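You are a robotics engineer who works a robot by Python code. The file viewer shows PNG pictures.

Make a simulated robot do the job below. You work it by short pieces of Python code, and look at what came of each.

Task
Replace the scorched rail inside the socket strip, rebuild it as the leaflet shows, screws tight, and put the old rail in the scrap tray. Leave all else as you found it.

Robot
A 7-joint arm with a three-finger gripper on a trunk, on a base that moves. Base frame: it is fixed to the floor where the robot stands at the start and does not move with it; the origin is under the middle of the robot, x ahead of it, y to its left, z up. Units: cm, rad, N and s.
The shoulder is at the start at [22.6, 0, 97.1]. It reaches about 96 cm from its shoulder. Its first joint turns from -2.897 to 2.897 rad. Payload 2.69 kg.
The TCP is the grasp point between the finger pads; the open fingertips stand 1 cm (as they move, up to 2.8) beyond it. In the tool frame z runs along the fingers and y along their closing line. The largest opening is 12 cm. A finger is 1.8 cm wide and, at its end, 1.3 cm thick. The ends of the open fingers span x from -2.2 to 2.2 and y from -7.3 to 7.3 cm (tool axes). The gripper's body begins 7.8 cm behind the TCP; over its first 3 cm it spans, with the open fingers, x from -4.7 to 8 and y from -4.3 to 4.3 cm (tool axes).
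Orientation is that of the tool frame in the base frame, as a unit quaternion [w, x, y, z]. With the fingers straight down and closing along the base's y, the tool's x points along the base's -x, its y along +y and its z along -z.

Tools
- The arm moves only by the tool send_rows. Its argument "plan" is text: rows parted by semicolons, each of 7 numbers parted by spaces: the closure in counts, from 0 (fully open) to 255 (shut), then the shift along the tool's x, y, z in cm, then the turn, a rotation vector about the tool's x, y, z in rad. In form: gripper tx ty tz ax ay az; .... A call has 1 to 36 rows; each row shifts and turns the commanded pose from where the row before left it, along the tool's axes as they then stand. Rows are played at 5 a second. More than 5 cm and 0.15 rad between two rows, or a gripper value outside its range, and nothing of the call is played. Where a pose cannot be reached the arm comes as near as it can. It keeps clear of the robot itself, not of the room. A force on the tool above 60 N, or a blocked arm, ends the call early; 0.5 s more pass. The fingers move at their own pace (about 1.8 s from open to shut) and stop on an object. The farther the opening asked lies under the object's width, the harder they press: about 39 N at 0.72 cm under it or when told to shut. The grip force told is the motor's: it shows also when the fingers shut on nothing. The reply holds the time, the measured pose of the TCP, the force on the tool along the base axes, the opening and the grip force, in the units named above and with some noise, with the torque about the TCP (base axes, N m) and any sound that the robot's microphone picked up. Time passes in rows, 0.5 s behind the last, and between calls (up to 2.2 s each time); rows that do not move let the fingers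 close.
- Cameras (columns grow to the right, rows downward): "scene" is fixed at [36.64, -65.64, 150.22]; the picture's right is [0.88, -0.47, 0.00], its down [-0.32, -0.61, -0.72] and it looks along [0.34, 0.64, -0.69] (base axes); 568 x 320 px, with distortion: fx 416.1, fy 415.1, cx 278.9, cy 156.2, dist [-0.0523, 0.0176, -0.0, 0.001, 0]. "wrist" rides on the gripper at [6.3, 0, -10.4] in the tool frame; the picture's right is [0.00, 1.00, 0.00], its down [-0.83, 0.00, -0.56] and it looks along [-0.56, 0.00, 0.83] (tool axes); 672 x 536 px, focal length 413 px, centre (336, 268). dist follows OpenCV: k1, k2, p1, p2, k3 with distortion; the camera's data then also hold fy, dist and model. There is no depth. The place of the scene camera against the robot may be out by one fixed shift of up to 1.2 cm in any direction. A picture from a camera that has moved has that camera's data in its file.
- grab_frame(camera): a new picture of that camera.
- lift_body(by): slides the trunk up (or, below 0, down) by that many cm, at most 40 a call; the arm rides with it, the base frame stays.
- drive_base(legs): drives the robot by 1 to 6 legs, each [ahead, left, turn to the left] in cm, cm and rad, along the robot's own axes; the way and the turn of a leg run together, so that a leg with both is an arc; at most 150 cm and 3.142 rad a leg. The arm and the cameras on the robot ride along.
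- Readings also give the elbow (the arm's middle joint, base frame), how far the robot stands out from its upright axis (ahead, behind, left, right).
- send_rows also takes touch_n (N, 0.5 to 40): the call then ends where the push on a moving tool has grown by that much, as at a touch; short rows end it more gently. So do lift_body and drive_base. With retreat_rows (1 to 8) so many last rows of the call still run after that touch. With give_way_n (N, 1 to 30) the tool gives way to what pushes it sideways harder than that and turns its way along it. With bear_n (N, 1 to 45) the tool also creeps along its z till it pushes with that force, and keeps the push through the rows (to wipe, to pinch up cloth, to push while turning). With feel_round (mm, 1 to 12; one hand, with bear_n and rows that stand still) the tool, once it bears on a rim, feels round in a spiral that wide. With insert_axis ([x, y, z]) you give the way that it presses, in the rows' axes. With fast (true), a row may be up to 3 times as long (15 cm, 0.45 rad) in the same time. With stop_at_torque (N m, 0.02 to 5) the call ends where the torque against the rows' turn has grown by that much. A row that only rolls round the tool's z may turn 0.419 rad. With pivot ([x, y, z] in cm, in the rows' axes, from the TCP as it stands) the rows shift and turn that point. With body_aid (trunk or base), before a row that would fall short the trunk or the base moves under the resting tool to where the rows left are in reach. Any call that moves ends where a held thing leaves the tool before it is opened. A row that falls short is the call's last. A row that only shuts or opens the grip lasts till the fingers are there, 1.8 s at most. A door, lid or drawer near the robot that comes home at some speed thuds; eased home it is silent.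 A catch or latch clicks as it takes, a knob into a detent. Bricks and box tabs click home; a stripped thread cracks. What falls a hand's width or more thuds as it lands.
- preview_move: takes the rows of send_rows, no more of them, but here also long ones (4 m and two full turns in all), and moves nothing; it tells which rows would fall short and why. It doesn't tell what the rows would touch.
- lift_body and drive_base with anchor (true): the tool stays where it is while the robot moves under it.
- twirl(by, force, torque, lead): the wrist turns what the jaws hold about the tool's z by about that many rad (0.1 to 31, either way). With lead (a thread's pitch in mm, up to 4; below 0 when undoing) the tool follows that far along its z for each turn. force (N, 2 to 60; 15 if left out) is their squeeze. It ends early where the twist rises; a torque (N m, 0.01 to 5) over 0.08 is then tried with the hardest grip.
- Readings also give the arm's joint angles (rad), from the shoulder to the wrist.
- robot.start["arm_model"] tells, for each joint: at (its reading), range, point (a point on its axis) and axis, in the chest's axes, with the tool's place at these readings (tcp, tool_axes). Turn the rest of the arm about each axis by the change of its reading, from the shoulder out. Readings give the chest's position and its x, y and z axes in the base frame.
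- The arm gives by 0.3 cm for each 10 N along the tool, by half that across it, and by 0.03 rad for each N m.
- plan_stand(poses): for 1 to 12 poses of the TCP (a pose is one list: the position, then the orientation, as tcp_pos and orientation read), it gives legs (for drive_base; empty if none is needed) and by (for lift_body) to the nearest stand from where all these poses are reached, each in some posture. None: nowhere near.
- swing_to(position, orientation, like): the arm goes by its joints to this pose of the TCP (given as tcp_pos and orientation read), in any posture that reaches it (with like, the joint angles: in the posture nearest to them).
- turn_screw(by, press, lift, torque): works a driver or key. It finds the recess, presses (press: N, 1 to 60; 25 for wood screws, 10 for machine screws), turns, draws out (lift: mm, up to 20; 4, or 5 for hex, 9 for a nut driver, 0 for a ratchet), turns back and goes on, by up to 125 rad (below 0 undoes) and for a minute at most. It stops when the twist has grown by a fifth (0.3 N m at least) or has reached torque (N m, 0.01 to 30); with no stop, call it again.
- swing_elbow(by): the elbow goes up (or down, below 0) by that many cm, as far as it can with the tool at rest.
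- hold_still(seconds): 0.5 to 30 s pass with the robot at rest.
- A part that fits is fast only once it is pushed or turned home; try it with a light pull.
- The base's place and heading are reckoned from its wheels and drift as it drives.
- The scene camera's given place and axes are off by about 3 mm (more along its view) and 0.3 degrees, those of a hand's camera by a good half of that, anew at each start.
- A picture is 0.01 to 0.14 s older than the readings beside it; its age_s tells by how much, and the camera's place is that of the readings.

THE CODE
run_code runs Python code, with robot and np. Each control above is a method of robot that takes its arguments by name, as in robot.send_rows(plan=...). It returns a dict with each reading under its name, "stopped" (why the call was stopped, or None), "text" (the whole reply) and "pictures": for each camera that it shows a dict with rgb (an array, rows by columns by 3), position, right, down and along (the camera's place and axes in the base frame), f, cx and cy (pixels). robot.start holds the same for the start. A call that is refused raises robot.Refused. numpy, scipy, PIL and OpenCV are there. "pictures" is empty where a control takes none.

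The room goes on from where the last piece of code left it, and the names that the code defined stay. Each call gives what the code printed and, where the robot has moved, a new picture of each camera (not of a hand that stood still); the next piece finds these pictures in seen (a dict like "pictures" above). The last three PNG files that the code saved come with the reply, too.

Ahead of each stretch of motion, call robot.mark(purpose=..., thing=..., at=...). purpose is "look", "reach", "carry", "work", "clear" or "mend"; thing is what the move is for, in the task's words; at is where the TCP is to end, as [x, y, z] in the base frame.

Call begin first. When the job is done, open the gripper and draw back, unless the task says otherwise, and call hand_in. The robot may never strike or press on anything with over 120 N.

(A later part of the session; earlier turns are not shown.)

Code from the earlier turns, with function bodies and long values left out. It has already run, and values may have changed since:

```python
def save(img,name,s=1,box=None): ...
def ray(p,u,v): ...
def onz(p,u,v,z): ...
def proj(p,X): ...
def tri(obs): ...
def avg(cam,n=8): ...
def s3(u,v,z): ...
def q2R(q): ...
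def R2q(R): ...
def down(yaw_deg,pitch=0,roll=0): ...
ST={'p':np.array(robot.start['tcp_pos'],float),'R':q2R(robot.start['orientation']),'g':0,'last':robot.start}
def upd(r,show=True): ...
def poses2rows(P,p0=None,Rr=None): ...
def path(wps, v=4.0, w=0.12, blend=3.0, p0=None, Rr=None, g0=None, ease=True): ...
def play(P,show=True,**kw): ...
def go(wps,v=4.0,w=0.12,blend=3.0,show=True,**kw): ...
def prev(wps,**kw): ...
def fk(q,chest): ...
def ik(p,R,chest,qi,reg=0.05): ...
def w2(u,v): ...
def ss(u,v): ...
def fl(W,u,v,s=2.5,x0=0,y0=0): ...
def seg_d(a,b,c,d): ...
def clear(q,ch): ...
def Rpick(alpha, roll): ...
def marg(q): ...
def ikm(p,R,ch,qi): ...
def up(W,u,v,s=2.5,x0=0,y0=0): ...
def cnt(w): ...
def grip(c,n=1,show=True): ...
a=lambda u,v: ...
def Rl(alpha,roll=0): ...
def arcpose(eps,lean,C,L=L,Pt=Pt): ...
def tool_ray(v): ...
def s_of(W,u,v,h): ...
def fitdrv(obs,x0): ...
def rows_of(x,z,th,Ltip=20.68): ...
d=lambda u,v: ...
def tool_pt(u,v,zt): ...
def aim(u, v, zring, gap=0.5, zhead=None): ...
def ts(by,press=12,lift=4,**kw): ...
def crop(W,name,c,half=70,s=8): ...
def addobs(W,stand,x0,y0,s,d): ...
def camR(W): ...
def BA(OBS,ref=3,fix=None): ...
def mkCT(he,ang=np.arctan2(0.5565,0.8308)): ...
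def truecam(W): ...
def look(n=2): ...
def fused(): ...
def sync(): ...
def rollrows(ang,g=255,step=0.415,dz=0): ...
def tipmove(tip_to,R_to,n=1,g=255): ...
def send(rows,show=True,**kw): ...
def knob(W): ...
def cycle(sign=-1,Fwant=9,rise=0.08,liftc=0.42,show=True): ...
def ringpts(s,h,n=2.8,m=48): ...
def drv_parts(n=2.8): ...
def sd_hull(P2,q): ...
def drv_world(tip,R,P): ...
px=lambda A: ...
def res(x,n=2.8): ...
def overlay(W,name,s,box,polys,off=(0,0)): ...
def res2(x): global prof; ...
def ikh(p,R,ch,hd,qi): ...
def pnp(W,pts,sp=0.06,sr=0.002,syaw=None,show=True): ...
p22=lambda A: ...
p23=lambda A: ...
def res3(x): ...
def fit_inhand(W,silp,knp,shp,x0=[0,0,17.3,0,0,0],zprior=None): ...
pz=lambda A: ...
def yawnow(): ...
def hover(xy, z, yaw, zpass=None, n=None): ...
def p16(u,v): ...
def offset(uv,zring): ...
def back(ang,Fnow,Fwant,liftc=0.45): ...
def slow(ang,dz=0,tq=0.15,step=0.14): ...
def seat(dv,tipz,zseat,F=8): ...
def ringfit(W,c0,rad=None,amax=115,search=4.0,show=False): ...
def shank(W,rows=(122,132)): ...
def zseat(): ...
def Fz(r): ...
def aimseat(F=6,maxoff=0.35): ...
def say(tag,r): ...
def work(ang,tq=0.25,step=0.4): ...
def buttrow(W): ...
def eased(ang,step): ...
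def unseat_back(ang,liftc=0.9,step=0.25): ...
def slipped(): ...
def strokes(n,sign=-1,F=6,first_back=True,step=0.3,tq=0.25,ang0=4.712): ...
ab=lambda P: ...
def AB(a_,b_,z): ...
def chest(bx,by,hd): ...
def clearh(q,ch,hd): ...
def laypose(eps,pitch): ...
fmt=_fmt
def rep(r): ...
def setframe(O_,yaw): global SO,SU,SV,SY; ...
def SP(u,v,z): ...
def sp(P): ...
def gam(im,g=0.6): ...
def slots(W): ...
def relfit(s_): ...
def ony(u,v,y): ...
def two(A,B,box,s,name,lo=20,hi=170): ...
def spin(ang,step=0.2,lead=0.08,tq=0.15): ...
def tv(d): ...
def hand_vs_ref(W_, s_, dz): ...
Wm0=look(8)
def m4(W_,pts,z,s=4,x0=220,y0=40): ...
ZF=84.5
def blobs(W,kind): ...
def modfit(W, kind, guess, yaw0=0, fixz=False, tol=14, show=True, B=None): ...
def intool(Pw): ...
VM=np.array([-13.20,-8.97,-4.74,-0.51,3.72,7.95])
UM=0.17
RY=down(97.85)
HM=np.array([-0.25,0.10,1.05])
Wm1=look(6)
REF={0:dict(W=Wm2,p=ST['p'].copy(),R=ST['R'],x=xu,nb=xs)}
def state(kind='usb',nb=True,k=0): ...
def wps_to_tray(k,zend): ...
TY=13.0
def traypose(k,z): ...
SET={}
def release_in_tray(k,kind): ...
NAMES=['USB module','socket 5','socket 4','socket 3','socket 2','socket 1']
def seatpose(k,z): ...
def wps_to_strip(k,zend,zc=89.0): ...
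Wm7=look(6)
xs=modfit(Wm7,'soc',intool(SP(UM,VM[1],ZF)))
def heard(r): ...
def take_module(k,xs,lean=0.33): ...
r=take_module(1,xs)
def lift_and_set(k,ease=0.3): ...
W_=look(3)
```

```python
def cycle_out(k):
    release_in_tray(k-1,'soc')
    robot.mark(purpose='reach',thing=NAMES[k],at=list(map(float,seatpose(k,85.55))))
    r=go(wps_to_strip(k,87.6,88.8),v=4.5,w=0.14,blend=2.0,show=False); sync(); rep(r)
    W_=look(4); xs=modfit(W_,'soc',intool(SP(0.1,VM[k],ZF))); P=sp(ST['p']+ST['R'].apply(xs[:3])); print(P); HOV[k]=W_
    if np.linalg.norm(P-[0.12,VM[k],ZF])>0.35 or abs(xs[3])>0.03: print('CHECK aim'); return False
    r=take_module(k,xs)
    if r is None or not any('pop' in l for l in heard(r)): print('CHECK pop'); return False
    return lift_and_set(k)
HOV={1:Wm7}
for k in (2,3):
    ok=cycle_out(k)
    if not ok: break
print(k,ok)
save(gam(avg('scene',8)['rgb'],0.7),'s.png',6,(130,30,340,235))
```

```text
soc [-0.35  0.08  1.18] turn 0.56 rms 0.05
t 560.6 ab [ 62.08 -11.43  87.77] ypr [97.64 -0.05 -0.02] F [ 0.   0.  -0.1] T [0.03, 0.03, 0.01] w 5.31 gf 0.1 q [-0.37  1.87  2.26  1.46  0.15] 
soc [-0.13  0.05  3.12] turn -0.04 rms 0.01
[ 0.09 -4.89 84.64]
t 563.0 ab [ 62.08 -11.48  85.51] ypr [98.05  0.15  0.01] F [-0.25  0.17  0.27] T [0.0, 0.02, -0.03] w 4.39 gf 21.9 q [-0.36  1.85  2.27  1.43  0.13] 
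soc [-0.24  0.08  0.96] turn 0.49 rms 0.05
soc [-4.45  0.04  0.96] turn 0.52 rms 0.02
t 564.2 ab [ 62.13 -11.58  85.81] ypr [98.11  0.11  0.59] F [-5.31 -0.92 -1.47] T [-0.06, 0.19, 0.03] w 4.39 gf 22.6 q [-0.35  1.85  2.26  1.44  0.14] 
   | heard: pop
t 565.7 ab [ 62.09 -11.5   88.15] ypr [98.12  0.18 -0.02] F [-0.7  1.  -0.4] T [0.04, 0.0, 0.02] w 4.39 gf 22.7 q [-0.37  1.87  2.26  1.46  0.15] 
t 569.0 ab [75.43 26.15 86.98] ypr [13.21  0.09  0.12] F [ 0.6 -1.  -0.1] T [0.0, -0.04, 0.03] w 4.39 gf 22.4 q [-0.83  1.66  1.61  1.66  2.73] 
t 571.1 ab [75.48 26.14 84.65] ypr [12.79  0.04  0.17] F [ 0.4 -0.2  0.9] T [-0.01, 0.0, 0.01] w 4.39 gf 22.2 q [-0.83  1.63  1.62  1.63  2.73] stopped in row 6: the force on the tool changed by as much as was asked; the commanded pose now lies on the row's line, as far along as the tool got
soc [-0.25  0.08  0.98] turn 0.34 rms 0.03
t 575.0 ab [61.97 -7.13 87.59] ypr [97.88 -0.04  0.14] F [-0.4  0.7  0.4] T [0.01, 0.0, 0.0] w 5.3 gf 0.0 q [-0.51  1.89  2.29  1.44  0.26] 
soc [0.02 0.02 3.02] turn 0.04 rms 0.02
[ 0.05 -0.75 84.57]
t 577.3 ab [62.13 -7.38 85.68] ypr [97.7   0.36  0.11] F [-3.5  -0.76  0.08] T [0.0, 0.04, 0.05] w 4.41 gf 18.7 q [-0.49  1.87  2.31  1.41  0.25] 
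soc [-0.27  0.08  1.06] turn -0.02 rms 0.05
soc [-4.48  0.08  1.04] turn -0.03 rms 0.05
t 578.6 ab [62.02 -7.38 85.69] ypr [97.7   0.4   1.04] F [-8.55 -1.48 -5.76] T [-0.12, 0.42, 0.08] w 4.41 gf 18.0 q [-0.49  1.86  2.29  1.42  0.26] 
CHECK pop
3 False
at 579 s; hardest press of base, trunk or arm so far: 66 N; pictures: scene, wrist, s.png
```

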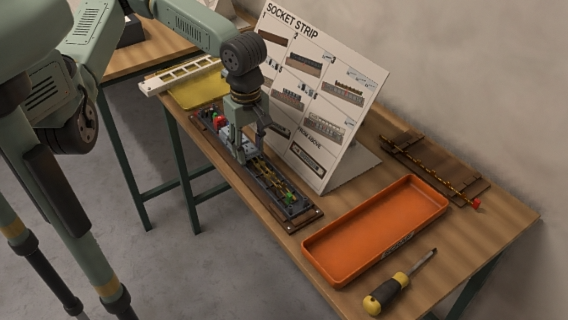

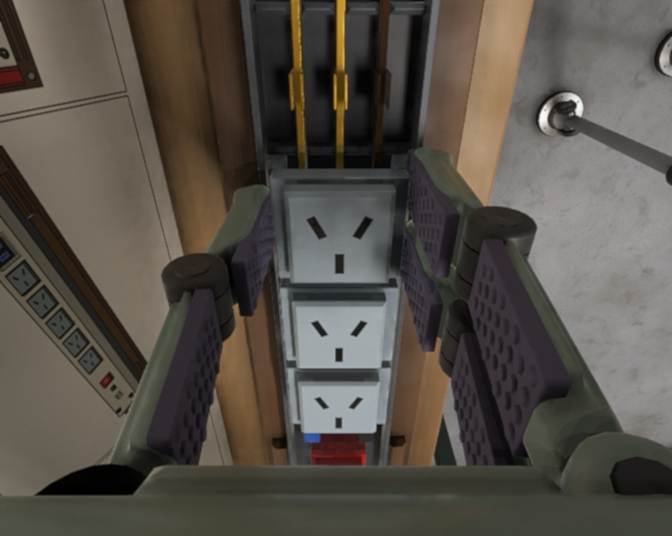

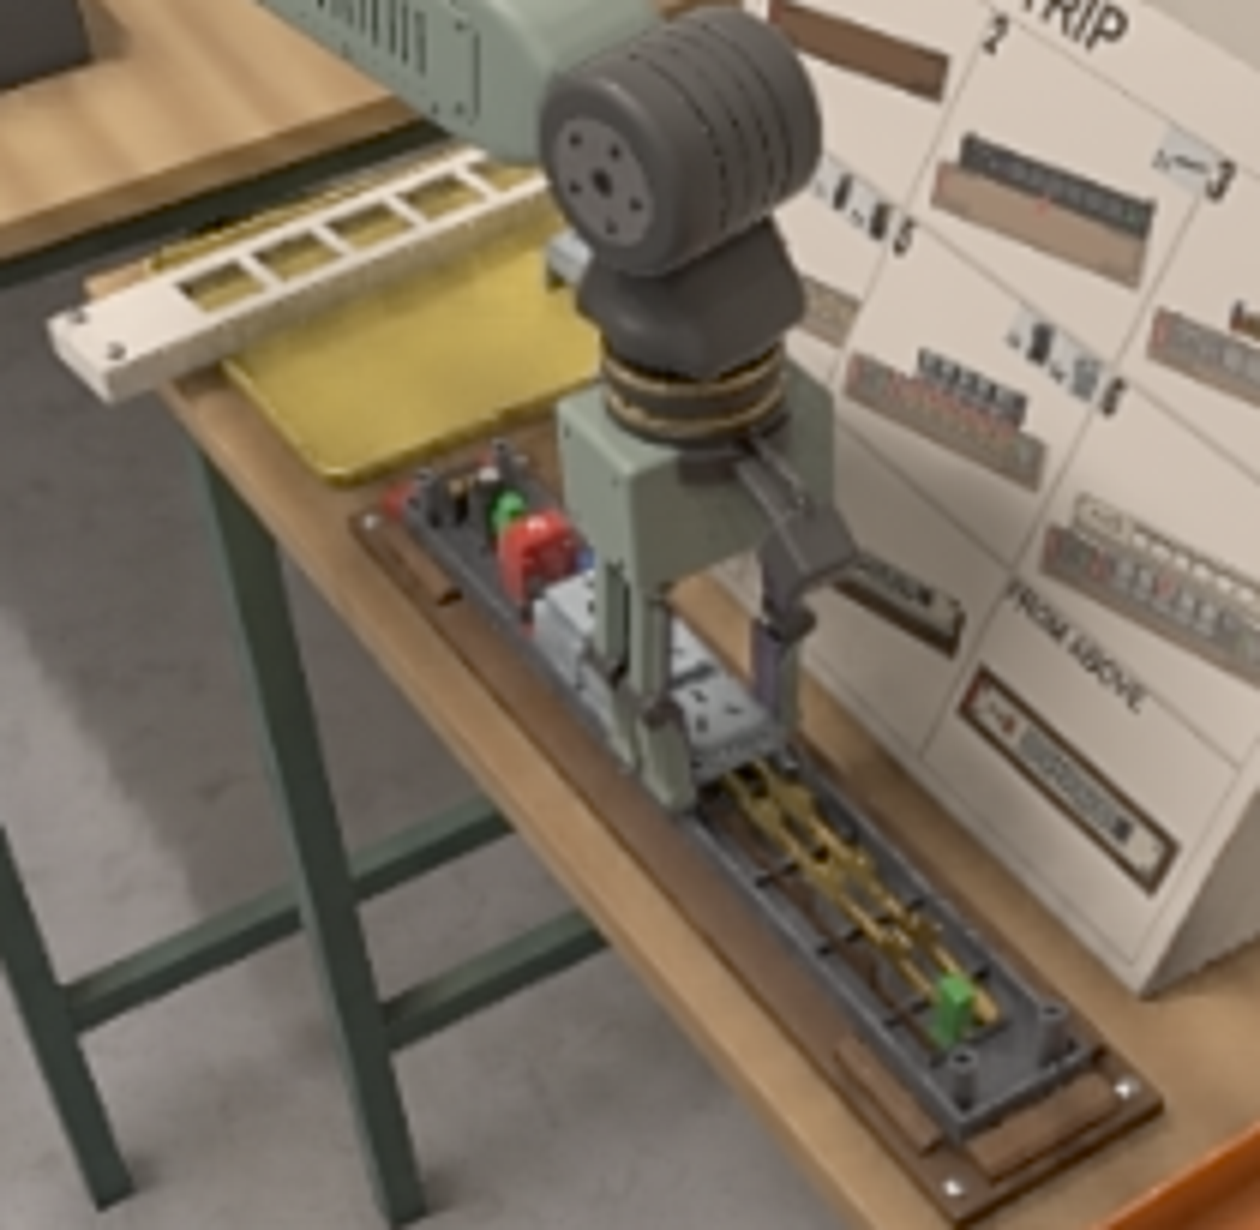

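```python
def more_pull(n=3,lean=0.04):
    g=ST['g']; tot=0
    for i in range(n):
        r=send([fmt(g,(0,-lean,-0.15)),fmt(g),fmt(g)]); tot+=lean
        if any('pop' in l for l in heard(r)): return tot
        if r['mean force'][2]>-4.0: break
    return None
ex=more_pull(1); print(ex)
W_=look(4); modfit(W_,'soc',HM); modfit(W_,'soc',HM+[-4.23,0,0.2])
```

```text
t 579.3 ab [62.12 -7.22 85.88] ypr [97.71  0.41  0.97] F [-8.49 -1.2  -5.52] T [-0.18, 0.43, 0.06] w 4.41 gf 18.6 q [-0.49  1.86  2.29  1.42  0.26] 
None
soc [-0.27  0.08  1.07] turn 0.02 rms 0.05
soc [-4.49  0.08  1.06] turn 0.05 rms 0.02
at 579 s; hardest press of base, trunk or arm so far: 66 N; pictures: scene, wrist
```

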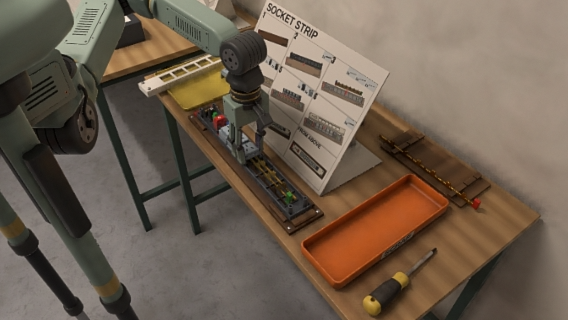

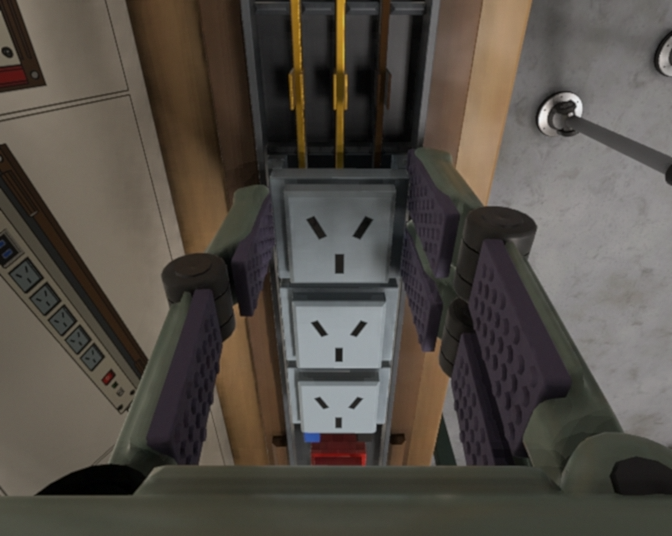

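```python
g=ST['g']
r=send([fmt(g,(0,0,0.35)),fmt(g,(0,-0.2,0)),fmt(g,(0,-0.15,0)),fmt(g),fmt(g)],touch_n=20)
r=send([fmt(g,(0,0,-0.2)),fmt(g,(0,0,-0.2)),fmt(g),fmt(g)])
W_=look(4); modfit(W_,'soc',HM); modfit(W_,'soc',HM+[-4.23,0,0.2])
```

```text
t 580.5 ab [62.2  -7.31 85.71] ypr [97.71  0.32  1.52] F [-16.72  -2.07  -1.  ] T [-0.14, 0.62, 0.1] w 4.41 gf 18.9 q [-0.48  1.86  2.28  1.42  0.27] 
t 581.4 ab [62.2  -7.35 85.87] ypr [97.81  0.32  1.61] F [-14.01  -3.52  -5.68] T [-0.14, 0.61, 0.13] w 4.41 gf 19.0 q [-0.49  1.86  2.28  1.42  0.27] 
soc [-0.28  0.04  1.16] turn 0.59 rms 0.13
soc [-4.48  0.04  1.12] turn 0.69 rms 0.21
at 581 s; hardest press of base, trunk or arm so far: 66 N; pictures: scene, wrist
```

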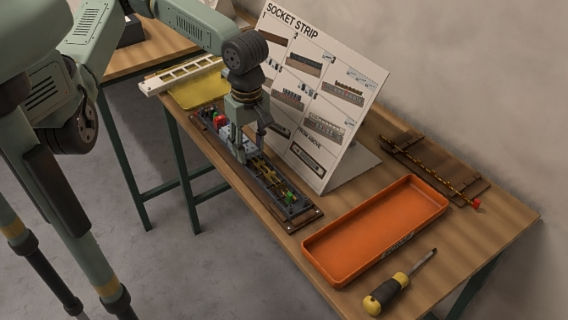

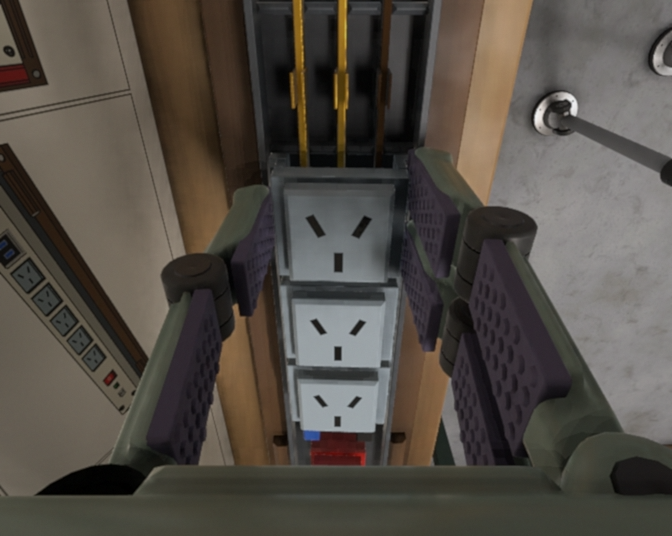

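```python
g=cnt(3.5); ST['g']=g
r=send([fmt(g,(0,0,0.25)),fmt(g,(0,-0.15,0)),fmt(g),fmt(g)],touch_n=20)
r=send([fmt(g,(0,0,-0.2)),fmt(g,(0,0,-0.2)),fmt(g),fmt(g)])
W_=look(4); modfit(W_,'soc',HM); modfit(W_,'soc',HM+[-4.23,0,0.2])
```

```text
t 582.4 ab [62.22 -7.32 85.87] ypr [97.8   0.33  1.48] F [-16.76  -2.3   -0.18] T [-0.1, 0.63, 0.09] w 4.41 gf 37.7 q [-0.48  1.86  2.28  1.42  0.27] 
   | heard: pop
t 583.3 ab [62.31 -7.3  86.09] ypr [97.87  0.31  1.71] F [-16.76  -2.61  -4.22] T [-0.1, 0.78, 0.07] w 4.41 gf 37.5 q [-0.48  1.86  2.27  1.43  0.27] 
soc [-0.28  0.03  1.17] turn 0.61 rms 0.15
soc [-4.46  0.12  1.34] turn 0.65 rms 0.18
at 583 s; hardest press of base, trunk or arm so far: 66 N; pictures: scene, wrist
```

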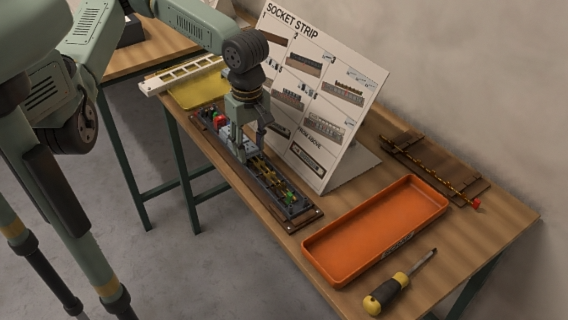

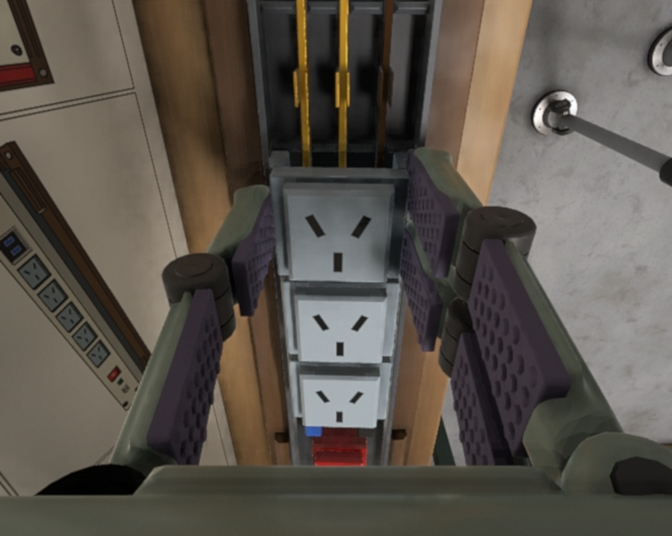

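```python
REF[3]['x0']=REF[3]['x'].copy(); REF[3]['x']=np.array([-0.28,0.03,1.17,0.01])
ok=lift_and_set(3,ease=0.62); print(ok)
save(gam(avg('scene',8)['rgb'],0.7),'s.png',6,(130,30,340,235))
```

```text
t 584.8 ab [62.3  -7.25 88.5 ] ypr [97.78  0.18 -0.17] F [ 0.3 -0.1 -0.5] T [-0.01, -0.02, 0.0] w 4.41 gf 36.6 q [-0.5   1.9   2.28  1.45  0.27] 
t 587.9 ab [71.13 25.75 86.95] ypr [13.07  0.06  0.07] F [-0.6  0.2  0.2] T [0.01, -0.03, 0.01] w 4.41 gf 37.1 q [-0.94  1.63  1.77  1.68  2.68] 
t 589.9 ab [70.99 25.7  85.  ] ypr [13.16  0.01  0.05] F [-0.1 -0.4 -0.6] T [-0.01, 0.02, -0.01] w 4.41 gf 37.6 q [-0.95  1.61  1.79  1.65  2.68] stopped in row 6: the force on the tool changed by as much as was asked; the commanded pose now lies on the row's line, as far along as the tool got
True
at 590 s; hardest press of base, trunk or arm so far: 66 N; pictures: scene, wrist, s.png
```

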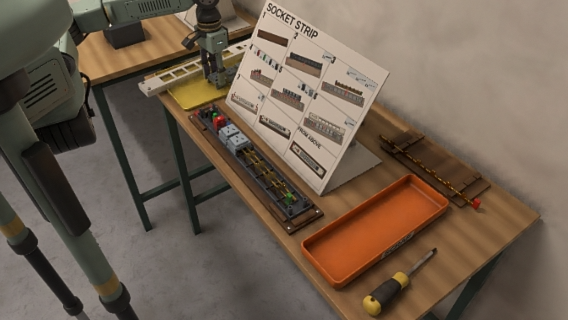

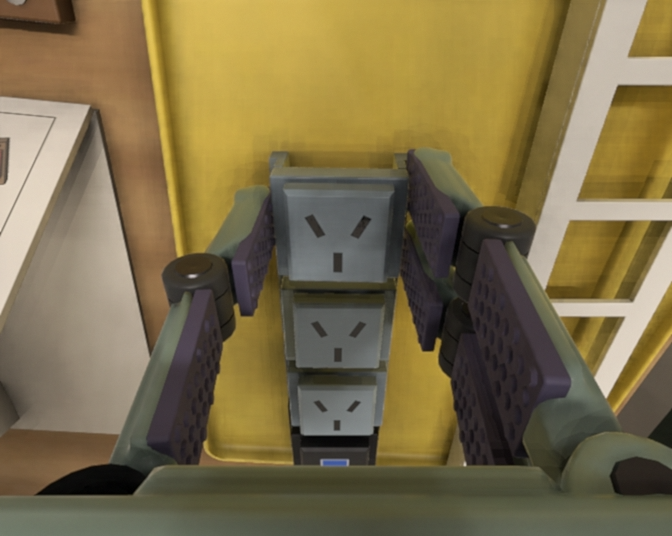

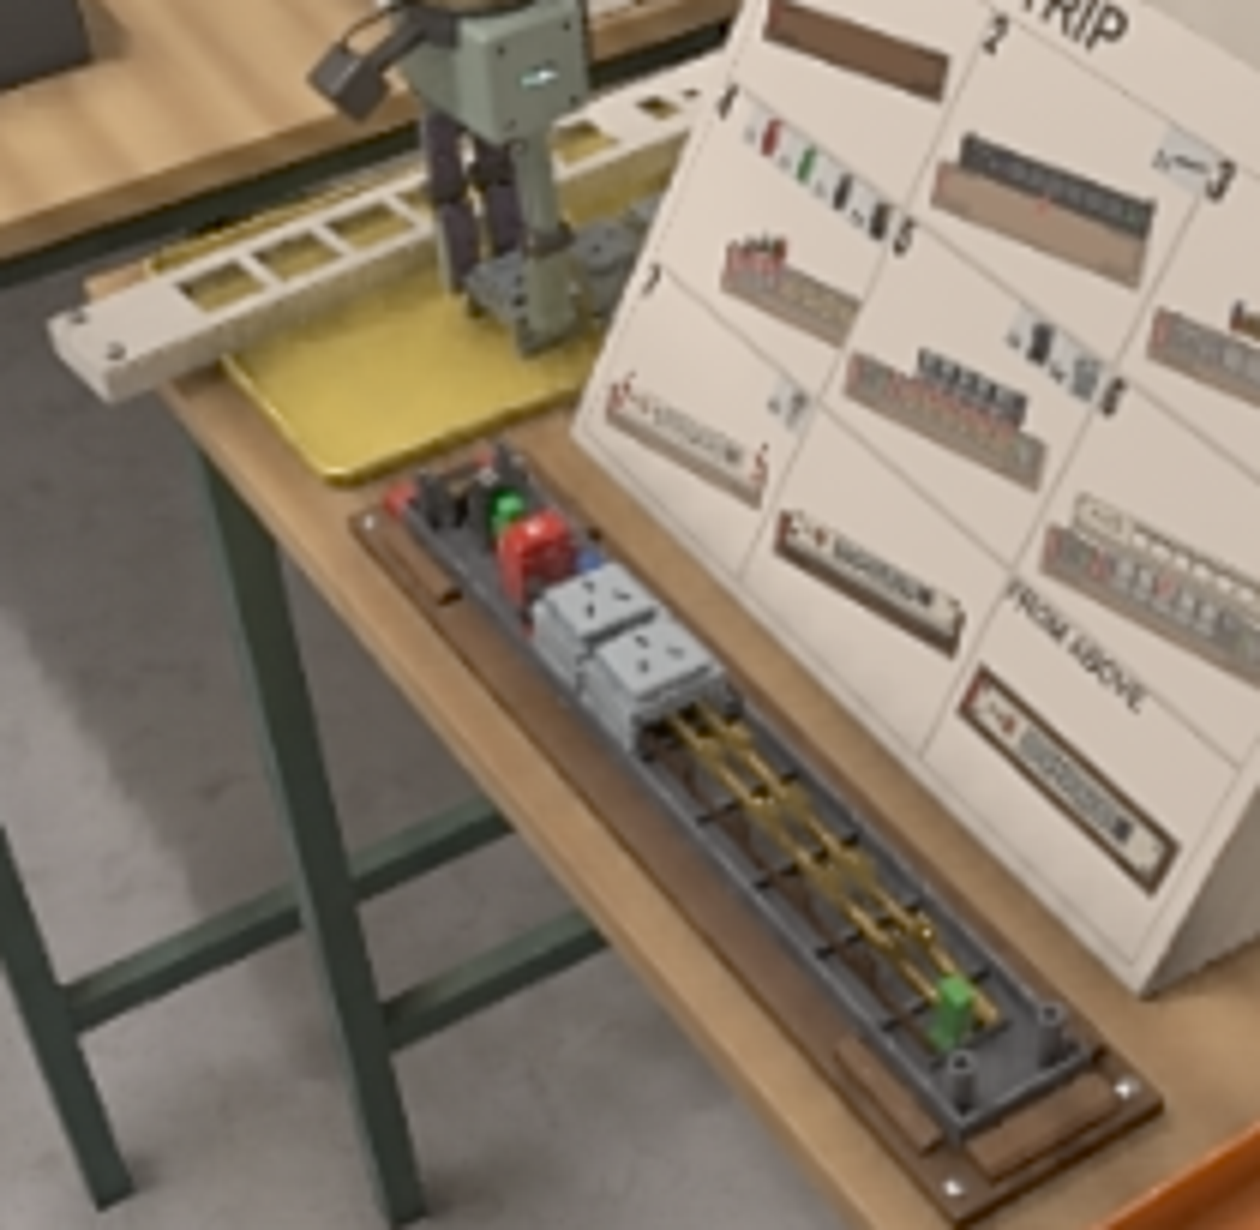

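```python
def take_module(k,xs,lean=0.55):
    Pm=ST['p']+ST['R'].apply(xs[:3]); pg=Pm-RY.apply(HM+[0,0.03,0]); go_=cnt(5.3); g=cnt(3.5)
    r=send(poses2rows([(pg+[0,0,1.1],RY,go_),(pg+[0,0,0.35],RY,go_),(pg,RY,go_)])+[fmt(g)]*3,touch_n=6); ST['g']=g
    W_=look(4); x=modfit(W_,'soc',HM); nb=modfit(W_,'soc',HM+[-4.23,0,0]) if k<5 else None
    REF[k]=dict(W=W_,p=ST['p'].copy(),R=ST['R'],x=x,nb=nb)
    if r['stopped'] or abs(r['gripper_width']-4.39)>0.12: print('CHECK'); return None
    robot.mark(purpose='work',thing=NAMES[k],at=list(map(float,pg+[0,0,0.4])))
    r=send([fmt(g,(0,-lean*0.55,0)),fmt(g,(0,-lean*0.45,0)),fmt(g,(0,0,-0.22)),fmt(g,(0,0,-0.25)),fmt(g),fmt(g)])
    return r
def cycle_out(k):
    release_in_tray(k-1,'soc')
    robot.mark(purpose='reach',thing=NAMES[k],at=list(map(float,seatpose(k,85.55))))
    r=go(wps_to_strip(k,87.6,88.8),v=4.5,w=0.14,blend=2.0,show=False); sync(); rep(r)
    W_=look(4); xs=modfit(W_,'soc',intool(SP(0.1,VM[k],ZF))); P=sp(ST['p']+ST['R'].apply(xs[:3])); print(P); HOV[k]=W_
    if np.linalg.norm(P-[0.12,VM[k],ZF])>0.4 or abs(xs[3])>0.03: print('CHECK aim'); return False
    r=take_module(k,xs)
    if r is None or not any('pop' in l for l in heard(r)): print('CHECK pop'); return False
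    return lift_and_set(k,ease=0.09+abs(r['mean force'][0])/32)
send([fmt(ST['g'],(0,0,0.08))],show=False)
ok=cycle_out(4); print(ok)
save(gam(HOV[4]['rgb'],0.6),'a.png',2)
```

```text
soc [-0.28  0.04  1.13] turn 0.24 rms 0.04
t 594.6 ab [61.85 -2.92 87.61] ypr [97.43  0.08 -0.07] F [ 0.8 -0.7  1. ] T [0.02, -0.04, 0.01] w 5.33 gf 0.1 q [-0.64  1.87  2.33  1.44  0.37] 
soc [-0.09 -0.02  2.96] turn -0.27 rms 0.05
[ 0.02  3.57 84.64]
t 597.0 ab [62.02 -2.93 85.64] ypr [98.03  0.09 -0.05] F [-2.13 -0.18 -0.07] T [-0.04, 0.07, 0.03] w 4.39 gf 31.5 q [-0.62  1.86  2.33  1.41  0.35] 
soc [-0.2   0.08  1.1 ] turn 0.23 rms 0.05
soc [-4.42  0.06  1.12] turn 0.24 rms 0.02
t 598.3 ab [62.1  -3.04 85.85] ypr [97.98  0.01  1.54] F [-11.81  -2.93  -6.78] T [-0.19, 0.61, 0.0] w 4.39 gf 31.4 q [-0.61  1.86  2.31  1.43  0.36] 
CHECK pop
False
at 598 s; hardest press of base, trunk or arm so far: 66 N; pictures: scene, wrist, a.png
```

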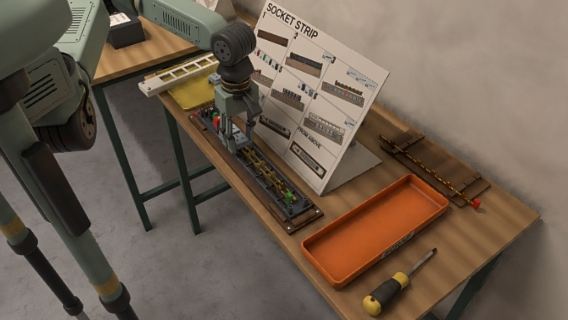

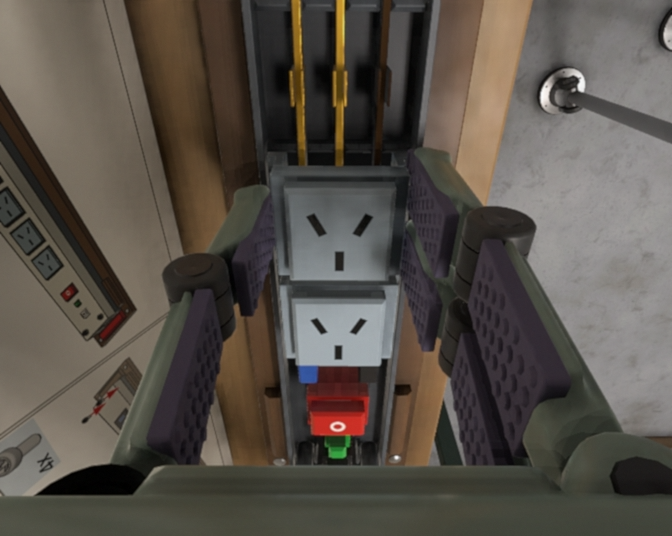

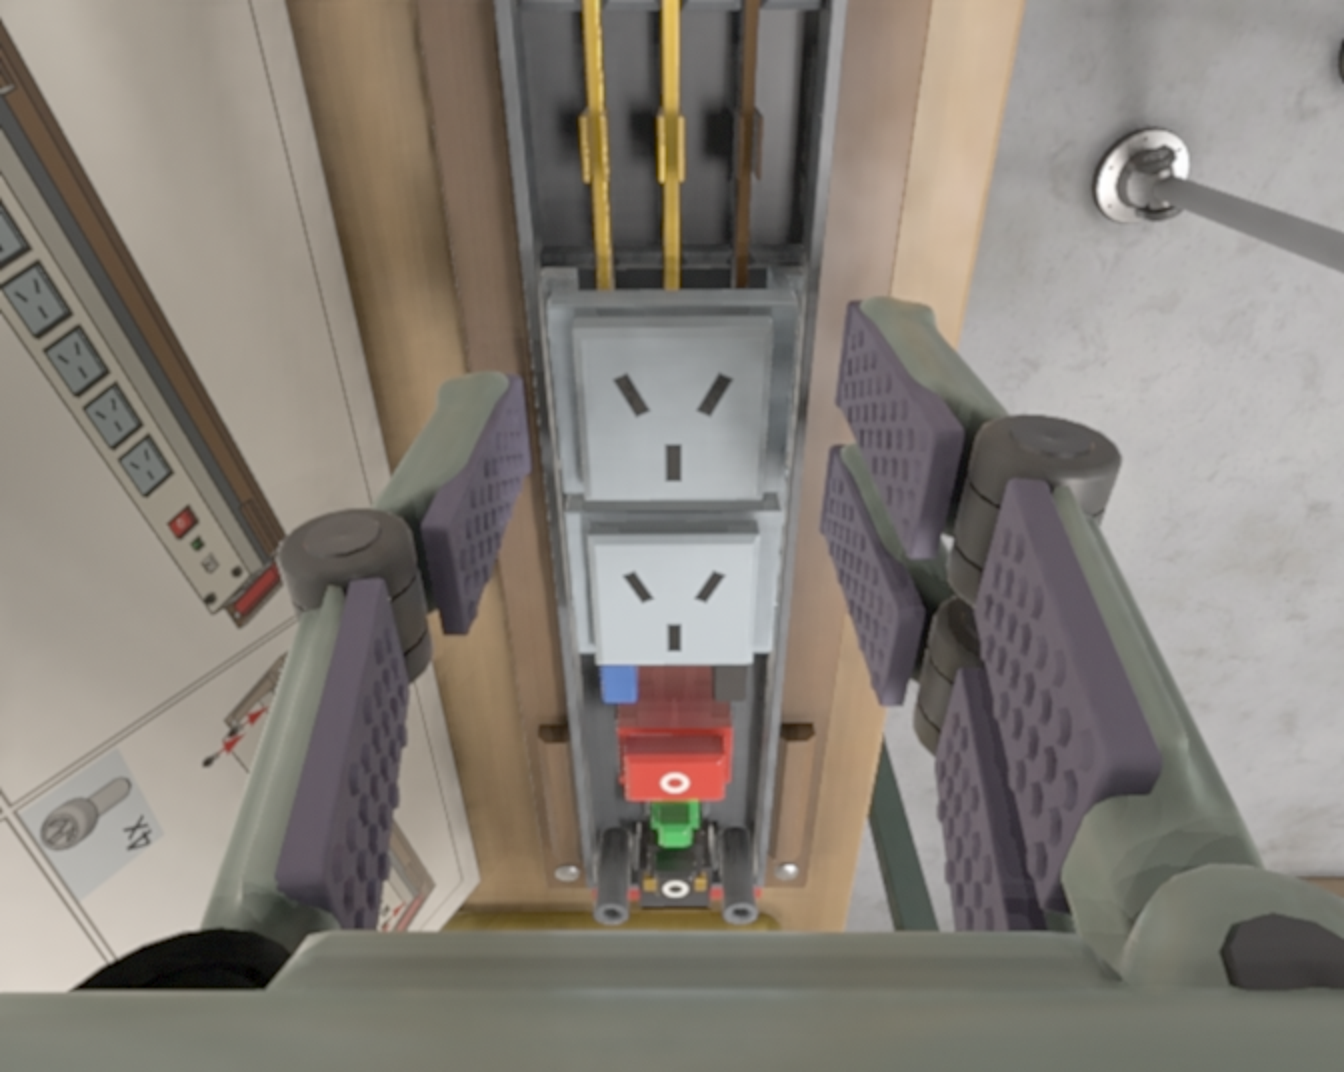

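```python
g=ST['g']
r=send([fmt(g,(0,-0.18,0)),fmt(g,(0,-0.17,0)),fmt(g,(0,0,-0.15)),fmt(g),fmt(g)])
W_=look(4); modfit(W_,'soc',HM); modfit(W_,'soc',HM+[-4.23,0,0.2])
```

```text
t 599.4 ab [62.19 -3.04 85.94] ypr [97.94 -0.09  2.27] F [-18.64  -2.68  -5.55] T [-0.15, 0.88, 0.07] w 4.39 gf 31.7 q [-0.6   1.86  2.29  1.44  0.37] 
   | heard: pop
soc [-0.22  0.08  1.15] turn 0.21 rms 0.04
soc [-4.41  0.12  1.23] turn 0.42 rms 0.06
at 600 s; hardest press of base, trunk or arm so far: 66 N; pictures: scene, wrist
```

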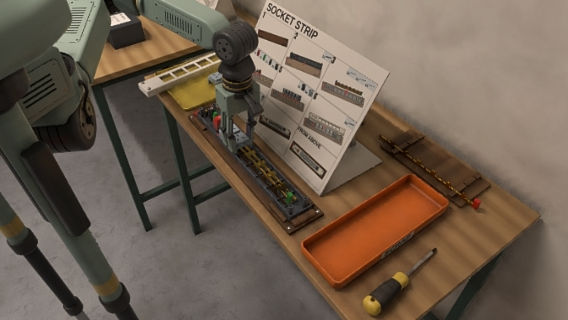

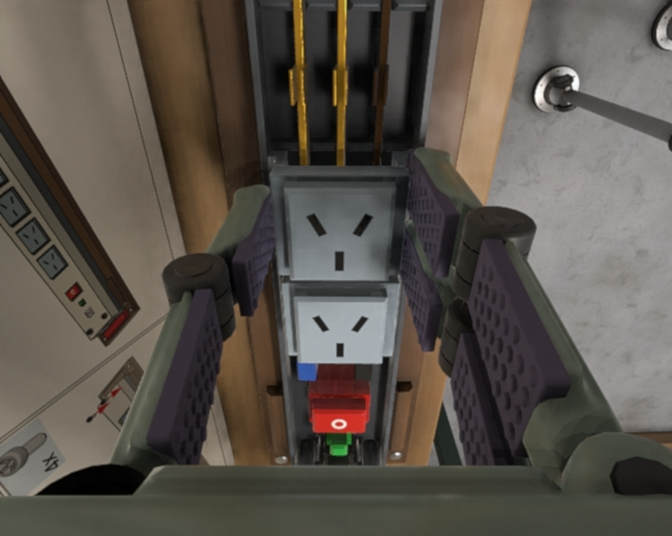

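```python
REF[4]['x0']=REF[4]['x'].copy(); REF[4]['x'][2]=1.15
def lift_and_set(k,ease=0.3):
    g=ST['g']; zc=83.69+REF[k]['x'][2]
    robot.mark(purpose='carry',thing=NAMES[k],at=list(map(float,traypose(k,zc)[0])))
    r=send([fmt(g,(0,ease*0.5,0)),fmt(g,(0,ease*0.5,-0.1)),fmt(g,(0,0,-0.4)),fmt(g,(0,0,-0.7)),fmt(g,(0,0,-1.0))])
    if r['stopped'] or r['wrist_force'][2]<-2.0: print('CHECK lift'); return False
    r=go(wps_to_tray(k,87.0),v=4.5,w=0.14,blend=2.0,show=False); sync(); rep(r)
    P,R=traypose(k,zc+0.45)
    r=send(poses2rows([(P+[0,0,0.7],R,g),(P,R,g)])+[fmt(g,(0,0,0.2))]*4,touch_n=2.5)
    if abs(ST['p'][2]-zc)>0.3: print('CHECK set',zc); return False
    return True
ok=lift_and_set(4,ease=0.85)
if ok:
    k=5
    release_in_tray(k-1,'soc')
    robot.mark(purpose='reach',thing=NAMES[k],at=list(map(float,seatpose(k,85.55))))
    p0=ST['p'].copy()
    r=go([(np.r_[p0[:2],88.0],None,None),(AB(63.0,14,89.2),down(55),None),(seatpose(k,88.8),RY,None),(seatpose(k,87.7),RY,None)],v=4.0,w=0.14,blend=2.0,show=False); sync(); rep(r)
    W_=look(6); xs=modfit(W_,'soc',intool(SP(0.1,VM[k],ZF))); P=sp(ST['p']+ST['R'].apply(xs[:3])); print(P); HOV[k]=W_
    save(gam(W_['rgb'],0.6),'a.png',3,(200,0,480,460))
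```

```text
t 601.1 ab [62.13 -2.99 88.47] ypr [97.97 -0.07  0.05] F [-0.2 -0.7 -0.1] T [-0.02, 0.0, -0.02] w 4.39 gf 38.2 q [-0.63  1.89  2.31  1.45  0.36] 
t 604.2 ab [66.62 25.18 87.06] ypr [13.12 -0.16  0.05] F [-0.3  0.7 -0.5] T [0.02, -0.03, -0.03] w 4.39 gf 38.0 q [-1.06  1.6   1.93  1.7   2.64] 
t 606.2 ab [66.54 25.33 84.89] ypr [13.15 -0.06 -0.07] F [-0.3 -0.5 -0.2] T [0.01, -0.04, 0.04] w 4.39 gf 38.6 q [-1.06  1.58  1.94  1.68  2.65] stopped in row 6: the force on the tool changed by as much as was asked; the commanded pose now lies on the row's line, as far along as the tool got
soc [-0.2   0.05  1.2 ] turn -0.15 rms 0.02
t 610.5 ab [62.18  1.39 87.66] ypr [98.19 -0.17  0.1 ] F [-0.5 -0.2  0.2] T [0.01, 0.01, 0.02] w 5.26 gf 0.1 q [-0.75  1.82  2.32  1.5   0.47] 
soc [-0.    0.24  3.21] turn 0.31 rms 0.05
[ 0.12  7.8  84.46]
at 610 s; hardest press of base, trunk or arm so far: 66 N; pictures: scene, wrist, a.png
```

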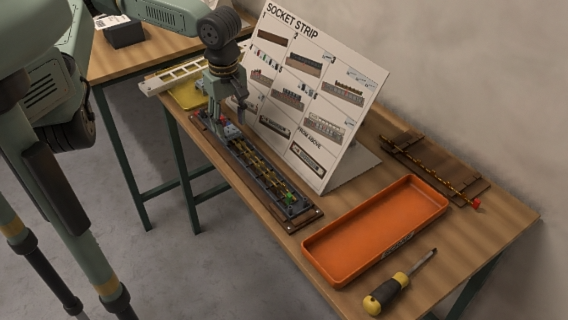

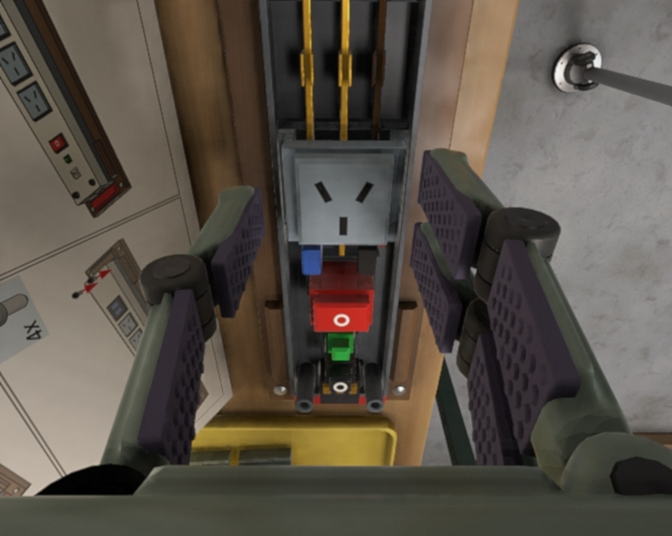

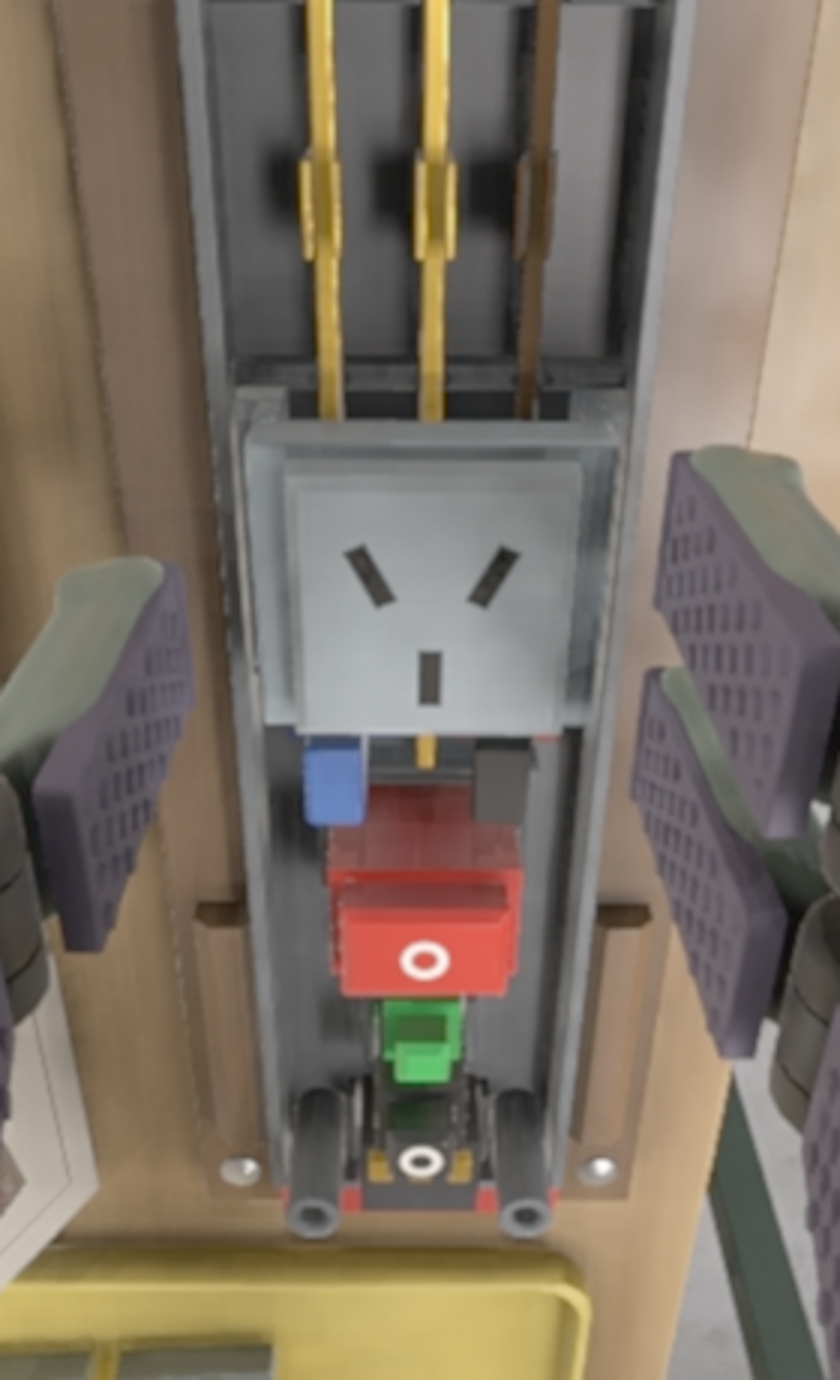

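```python
r=take_module(5,xs,lean=0.85)
if r is not None and any('pop' in l for l in heard(r)):
    ok=lift_and_set(5,ease=0.85); print(ok)
save(gam(avg('scene',12)['rgb'],0.6),'s.png',8,(165,70,340,235))
```

```text
t 612.9 ab [61.98  1.04 85.55] ypr [97.71  0.47  0.08] F [-2.07 -0.23 -0.22] T [-0.02, 0.09, 0.0] w 4.4 gf 32.1 q [-0.74  1.79  2.33  1.46  0.46] 
soc [-0.25  0.08  0.98] turn -0.01 rms 0.07
t 614.1 ab [62.14  1.09 85.73] ypr [97.69  0.2   2.08] F [-18.32  -2.88  -4.77] T [-0.13, 0.8, 0.07] w 4.4 gf 33.3 q [-0.72  1.8   2.3   1.49  0.47] 
   | heard: pop
t 615.5 ab [62.08  1.04 88.23] ypr [97.67  0.18  0.  ] F [ 0.1 -0.8 -0.2] T [-0.01, -0.01, -0.04] w 4.4 gf 32.6 q [-0.75  1.82  2.32  1.5   0.47] 
t 618.6 ab [62.11 24.89 87.03] ypr [13.14  0.19  0.06] F [ 0.1  0.3 -0.3] T [0.02, -0.01, -0.02] w 4.4 gf 32.9 q [-1.18  1.61  2.06  1.7   2.62] 
t 620.6 ab [62.18 24.89 84.81] ypr [12.7  -0.18 -0.32] F [ 1.3 -0.5 -0.8] T [-0.01, 0.02, 0.0] w 4.4 gf 32.1 q [-1.18  1.58  2.07  1.66  2.63] stopped in row 6: the force on the tool changed by as much as was asked; the commanded pose now lies on the row's line, as far along as the tool got
True
at 621 s; hardest press of base, trunk or arm so far: 66 N; pictures: scene, wrist, s.png
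```

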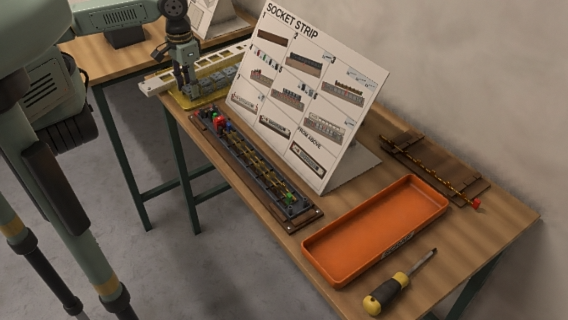

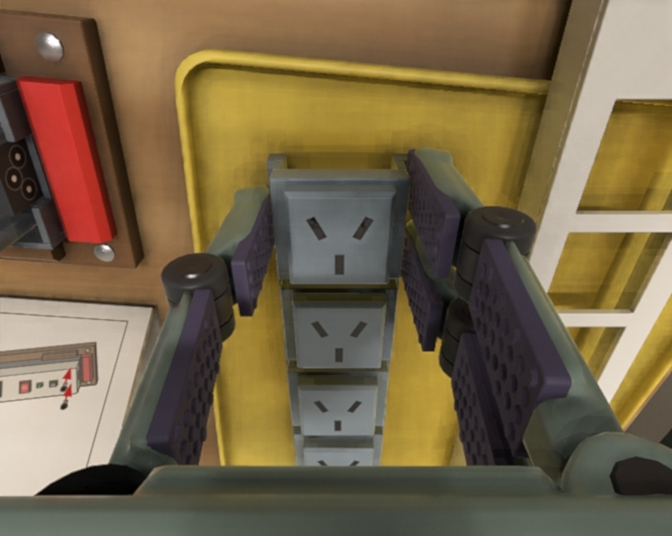

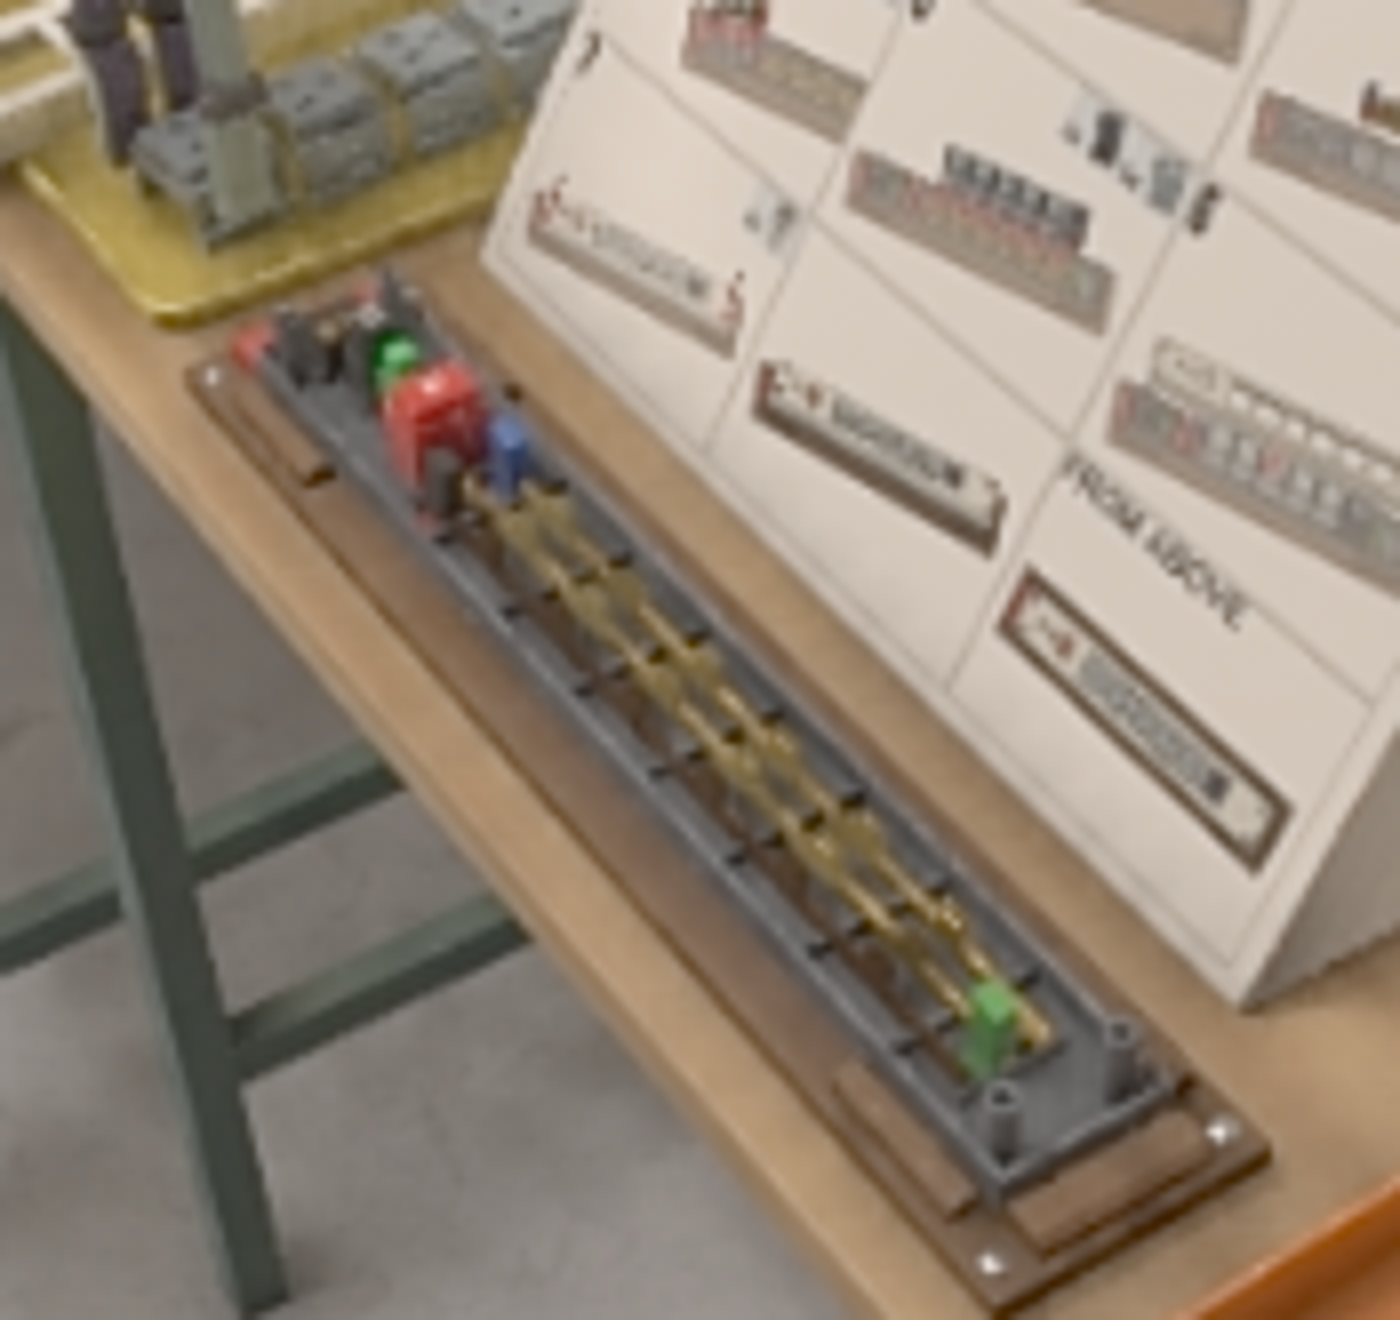

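```python
def rel(W_,k):
    # camera re-expressed so that socket k's face sits at its nominal place
    return W_
A5=lambda u,v: up(HOV[5],u,v,3,200,0); A4=lambda u,v: up(HOV[4],u,v,2,0,0)
for nm,o in [('tag far-end near corner',[A5(526,822),A4(745,700)]),('tag far-end inner corner',[A5(474,822),A4(715,700)]),('blue inner',[A5(364,826),A4(636,702)]),('blue outer',[A5(307,826),A4(602,702)]),
             ('switch shoulder L',[A5(329,870),A4(618,728)]),('switch shoulder R',[A5(521,870),A4(732,728)]),('switch ring',[A5(424,960),A4(674,782)]),('boss L',[A5(313,1215),A4(611,912)]),('boss R',[A5(526,1215),A4(740,912)])]:
    X,e=tri(o); print(nm,np.round(sp(X),2),e)
for z in (83.4,83.8):
    print(z,[np.round(sp(onz(*A5(*uv),z))[:2],2) for uv in [(526,822),(474,822),(364,826),(307,826)]])
for z in (83.6,84.0): print(z,[np.round(sp(onz(*A5(*uv),z))[:2],2) for uv in [(329,870),(521,870)]])
print([np.round(sp(onz(*A5(*uv),81.1))[:2],2) for uv in [(380,787),(470,787),(426,765)]])
# green tag and rail ends from the USB pictures
B0_=lambda u,v: up(Wm0,u,v,4,220,40); B1_=lambda u,v: up(Wm1,u,v,2,0,0)
for nm,o in [('green top a',[B0_(418,165),B1_(652,187)]),('green top b',[B0_(506,308),B1_(707,276)]),('blue rail end',[B0_(330,122),B1_(596,158)]),('end rib',[B0_(640,100),B1_(791,146)])]:
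    X,e=tri(o); print(nm,np.round(sp(X),2),e)
save(gam(HOV[2]['rgb'],0.55),'a.png',6,(240,0,440,170)); save(gam(HOV[3]['rgb'],0.55),'b.png',6,(240,0,440,170))
```

```text
tag far-end near corner [-1.35 11.17 83.83] [0.19, 0.19]
tag far-end inner corner [-0.63 11.15 83.86] [0.2, 0.2]
blue inner [ 1.07 11.19 83.89] [0.03, 0.03]
blue outer [ 1.87 11.21 83.88] [0.02, 0.02]
switch shoulder L [ 1.53 11.7  84.24] [0.06, 0.06]
switch shoulder R [-1.16 11.7  84.24] [0.07, 0.07]
switch ring [ 0.2  12.62 85.06] [0.06, 0.06]
boss L [ 1.98 18.71 84.57] [0.05, 0.05]
boss R [-1.63 18.79 84.5 ] [0.07, 0.07]
83.4 [array([-1.21, 11.45]), array([-0.46, 11.45]), array([ 1.12, 11.53]), array([ 1.94, 11.54])]
83.8 [array([-1.16, 11.17]), array([-0.43, 11.18]), array([ 1.11, 11.25]), array([ 1.9 , 11.26])]
83.6 [array([ 1.63, 12.18]), array([-1.16, 12.16])]
84.0 [array([ 1.6 , 11.88]), array([-1.11, 11.86])]
[array([ 0.93, 12.36]), array([-0.53, 12.35]), array([ 0.19, 11.93])]
green top a [  0.65 -16.55  78.15] [0.06, 0.06]
green top b [ -0.38 -15.57  80.89] [0.06, 0.06]
blue rail end [  2.55 -15.45  67.86] [0.0, 0.0]
end rib [ -1.57 -17.87  82.24] [0.07, 0.07]
at 621 s; hardest press of base, trunk or arm so far: 66 N; pictures: a.png, b.png
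```

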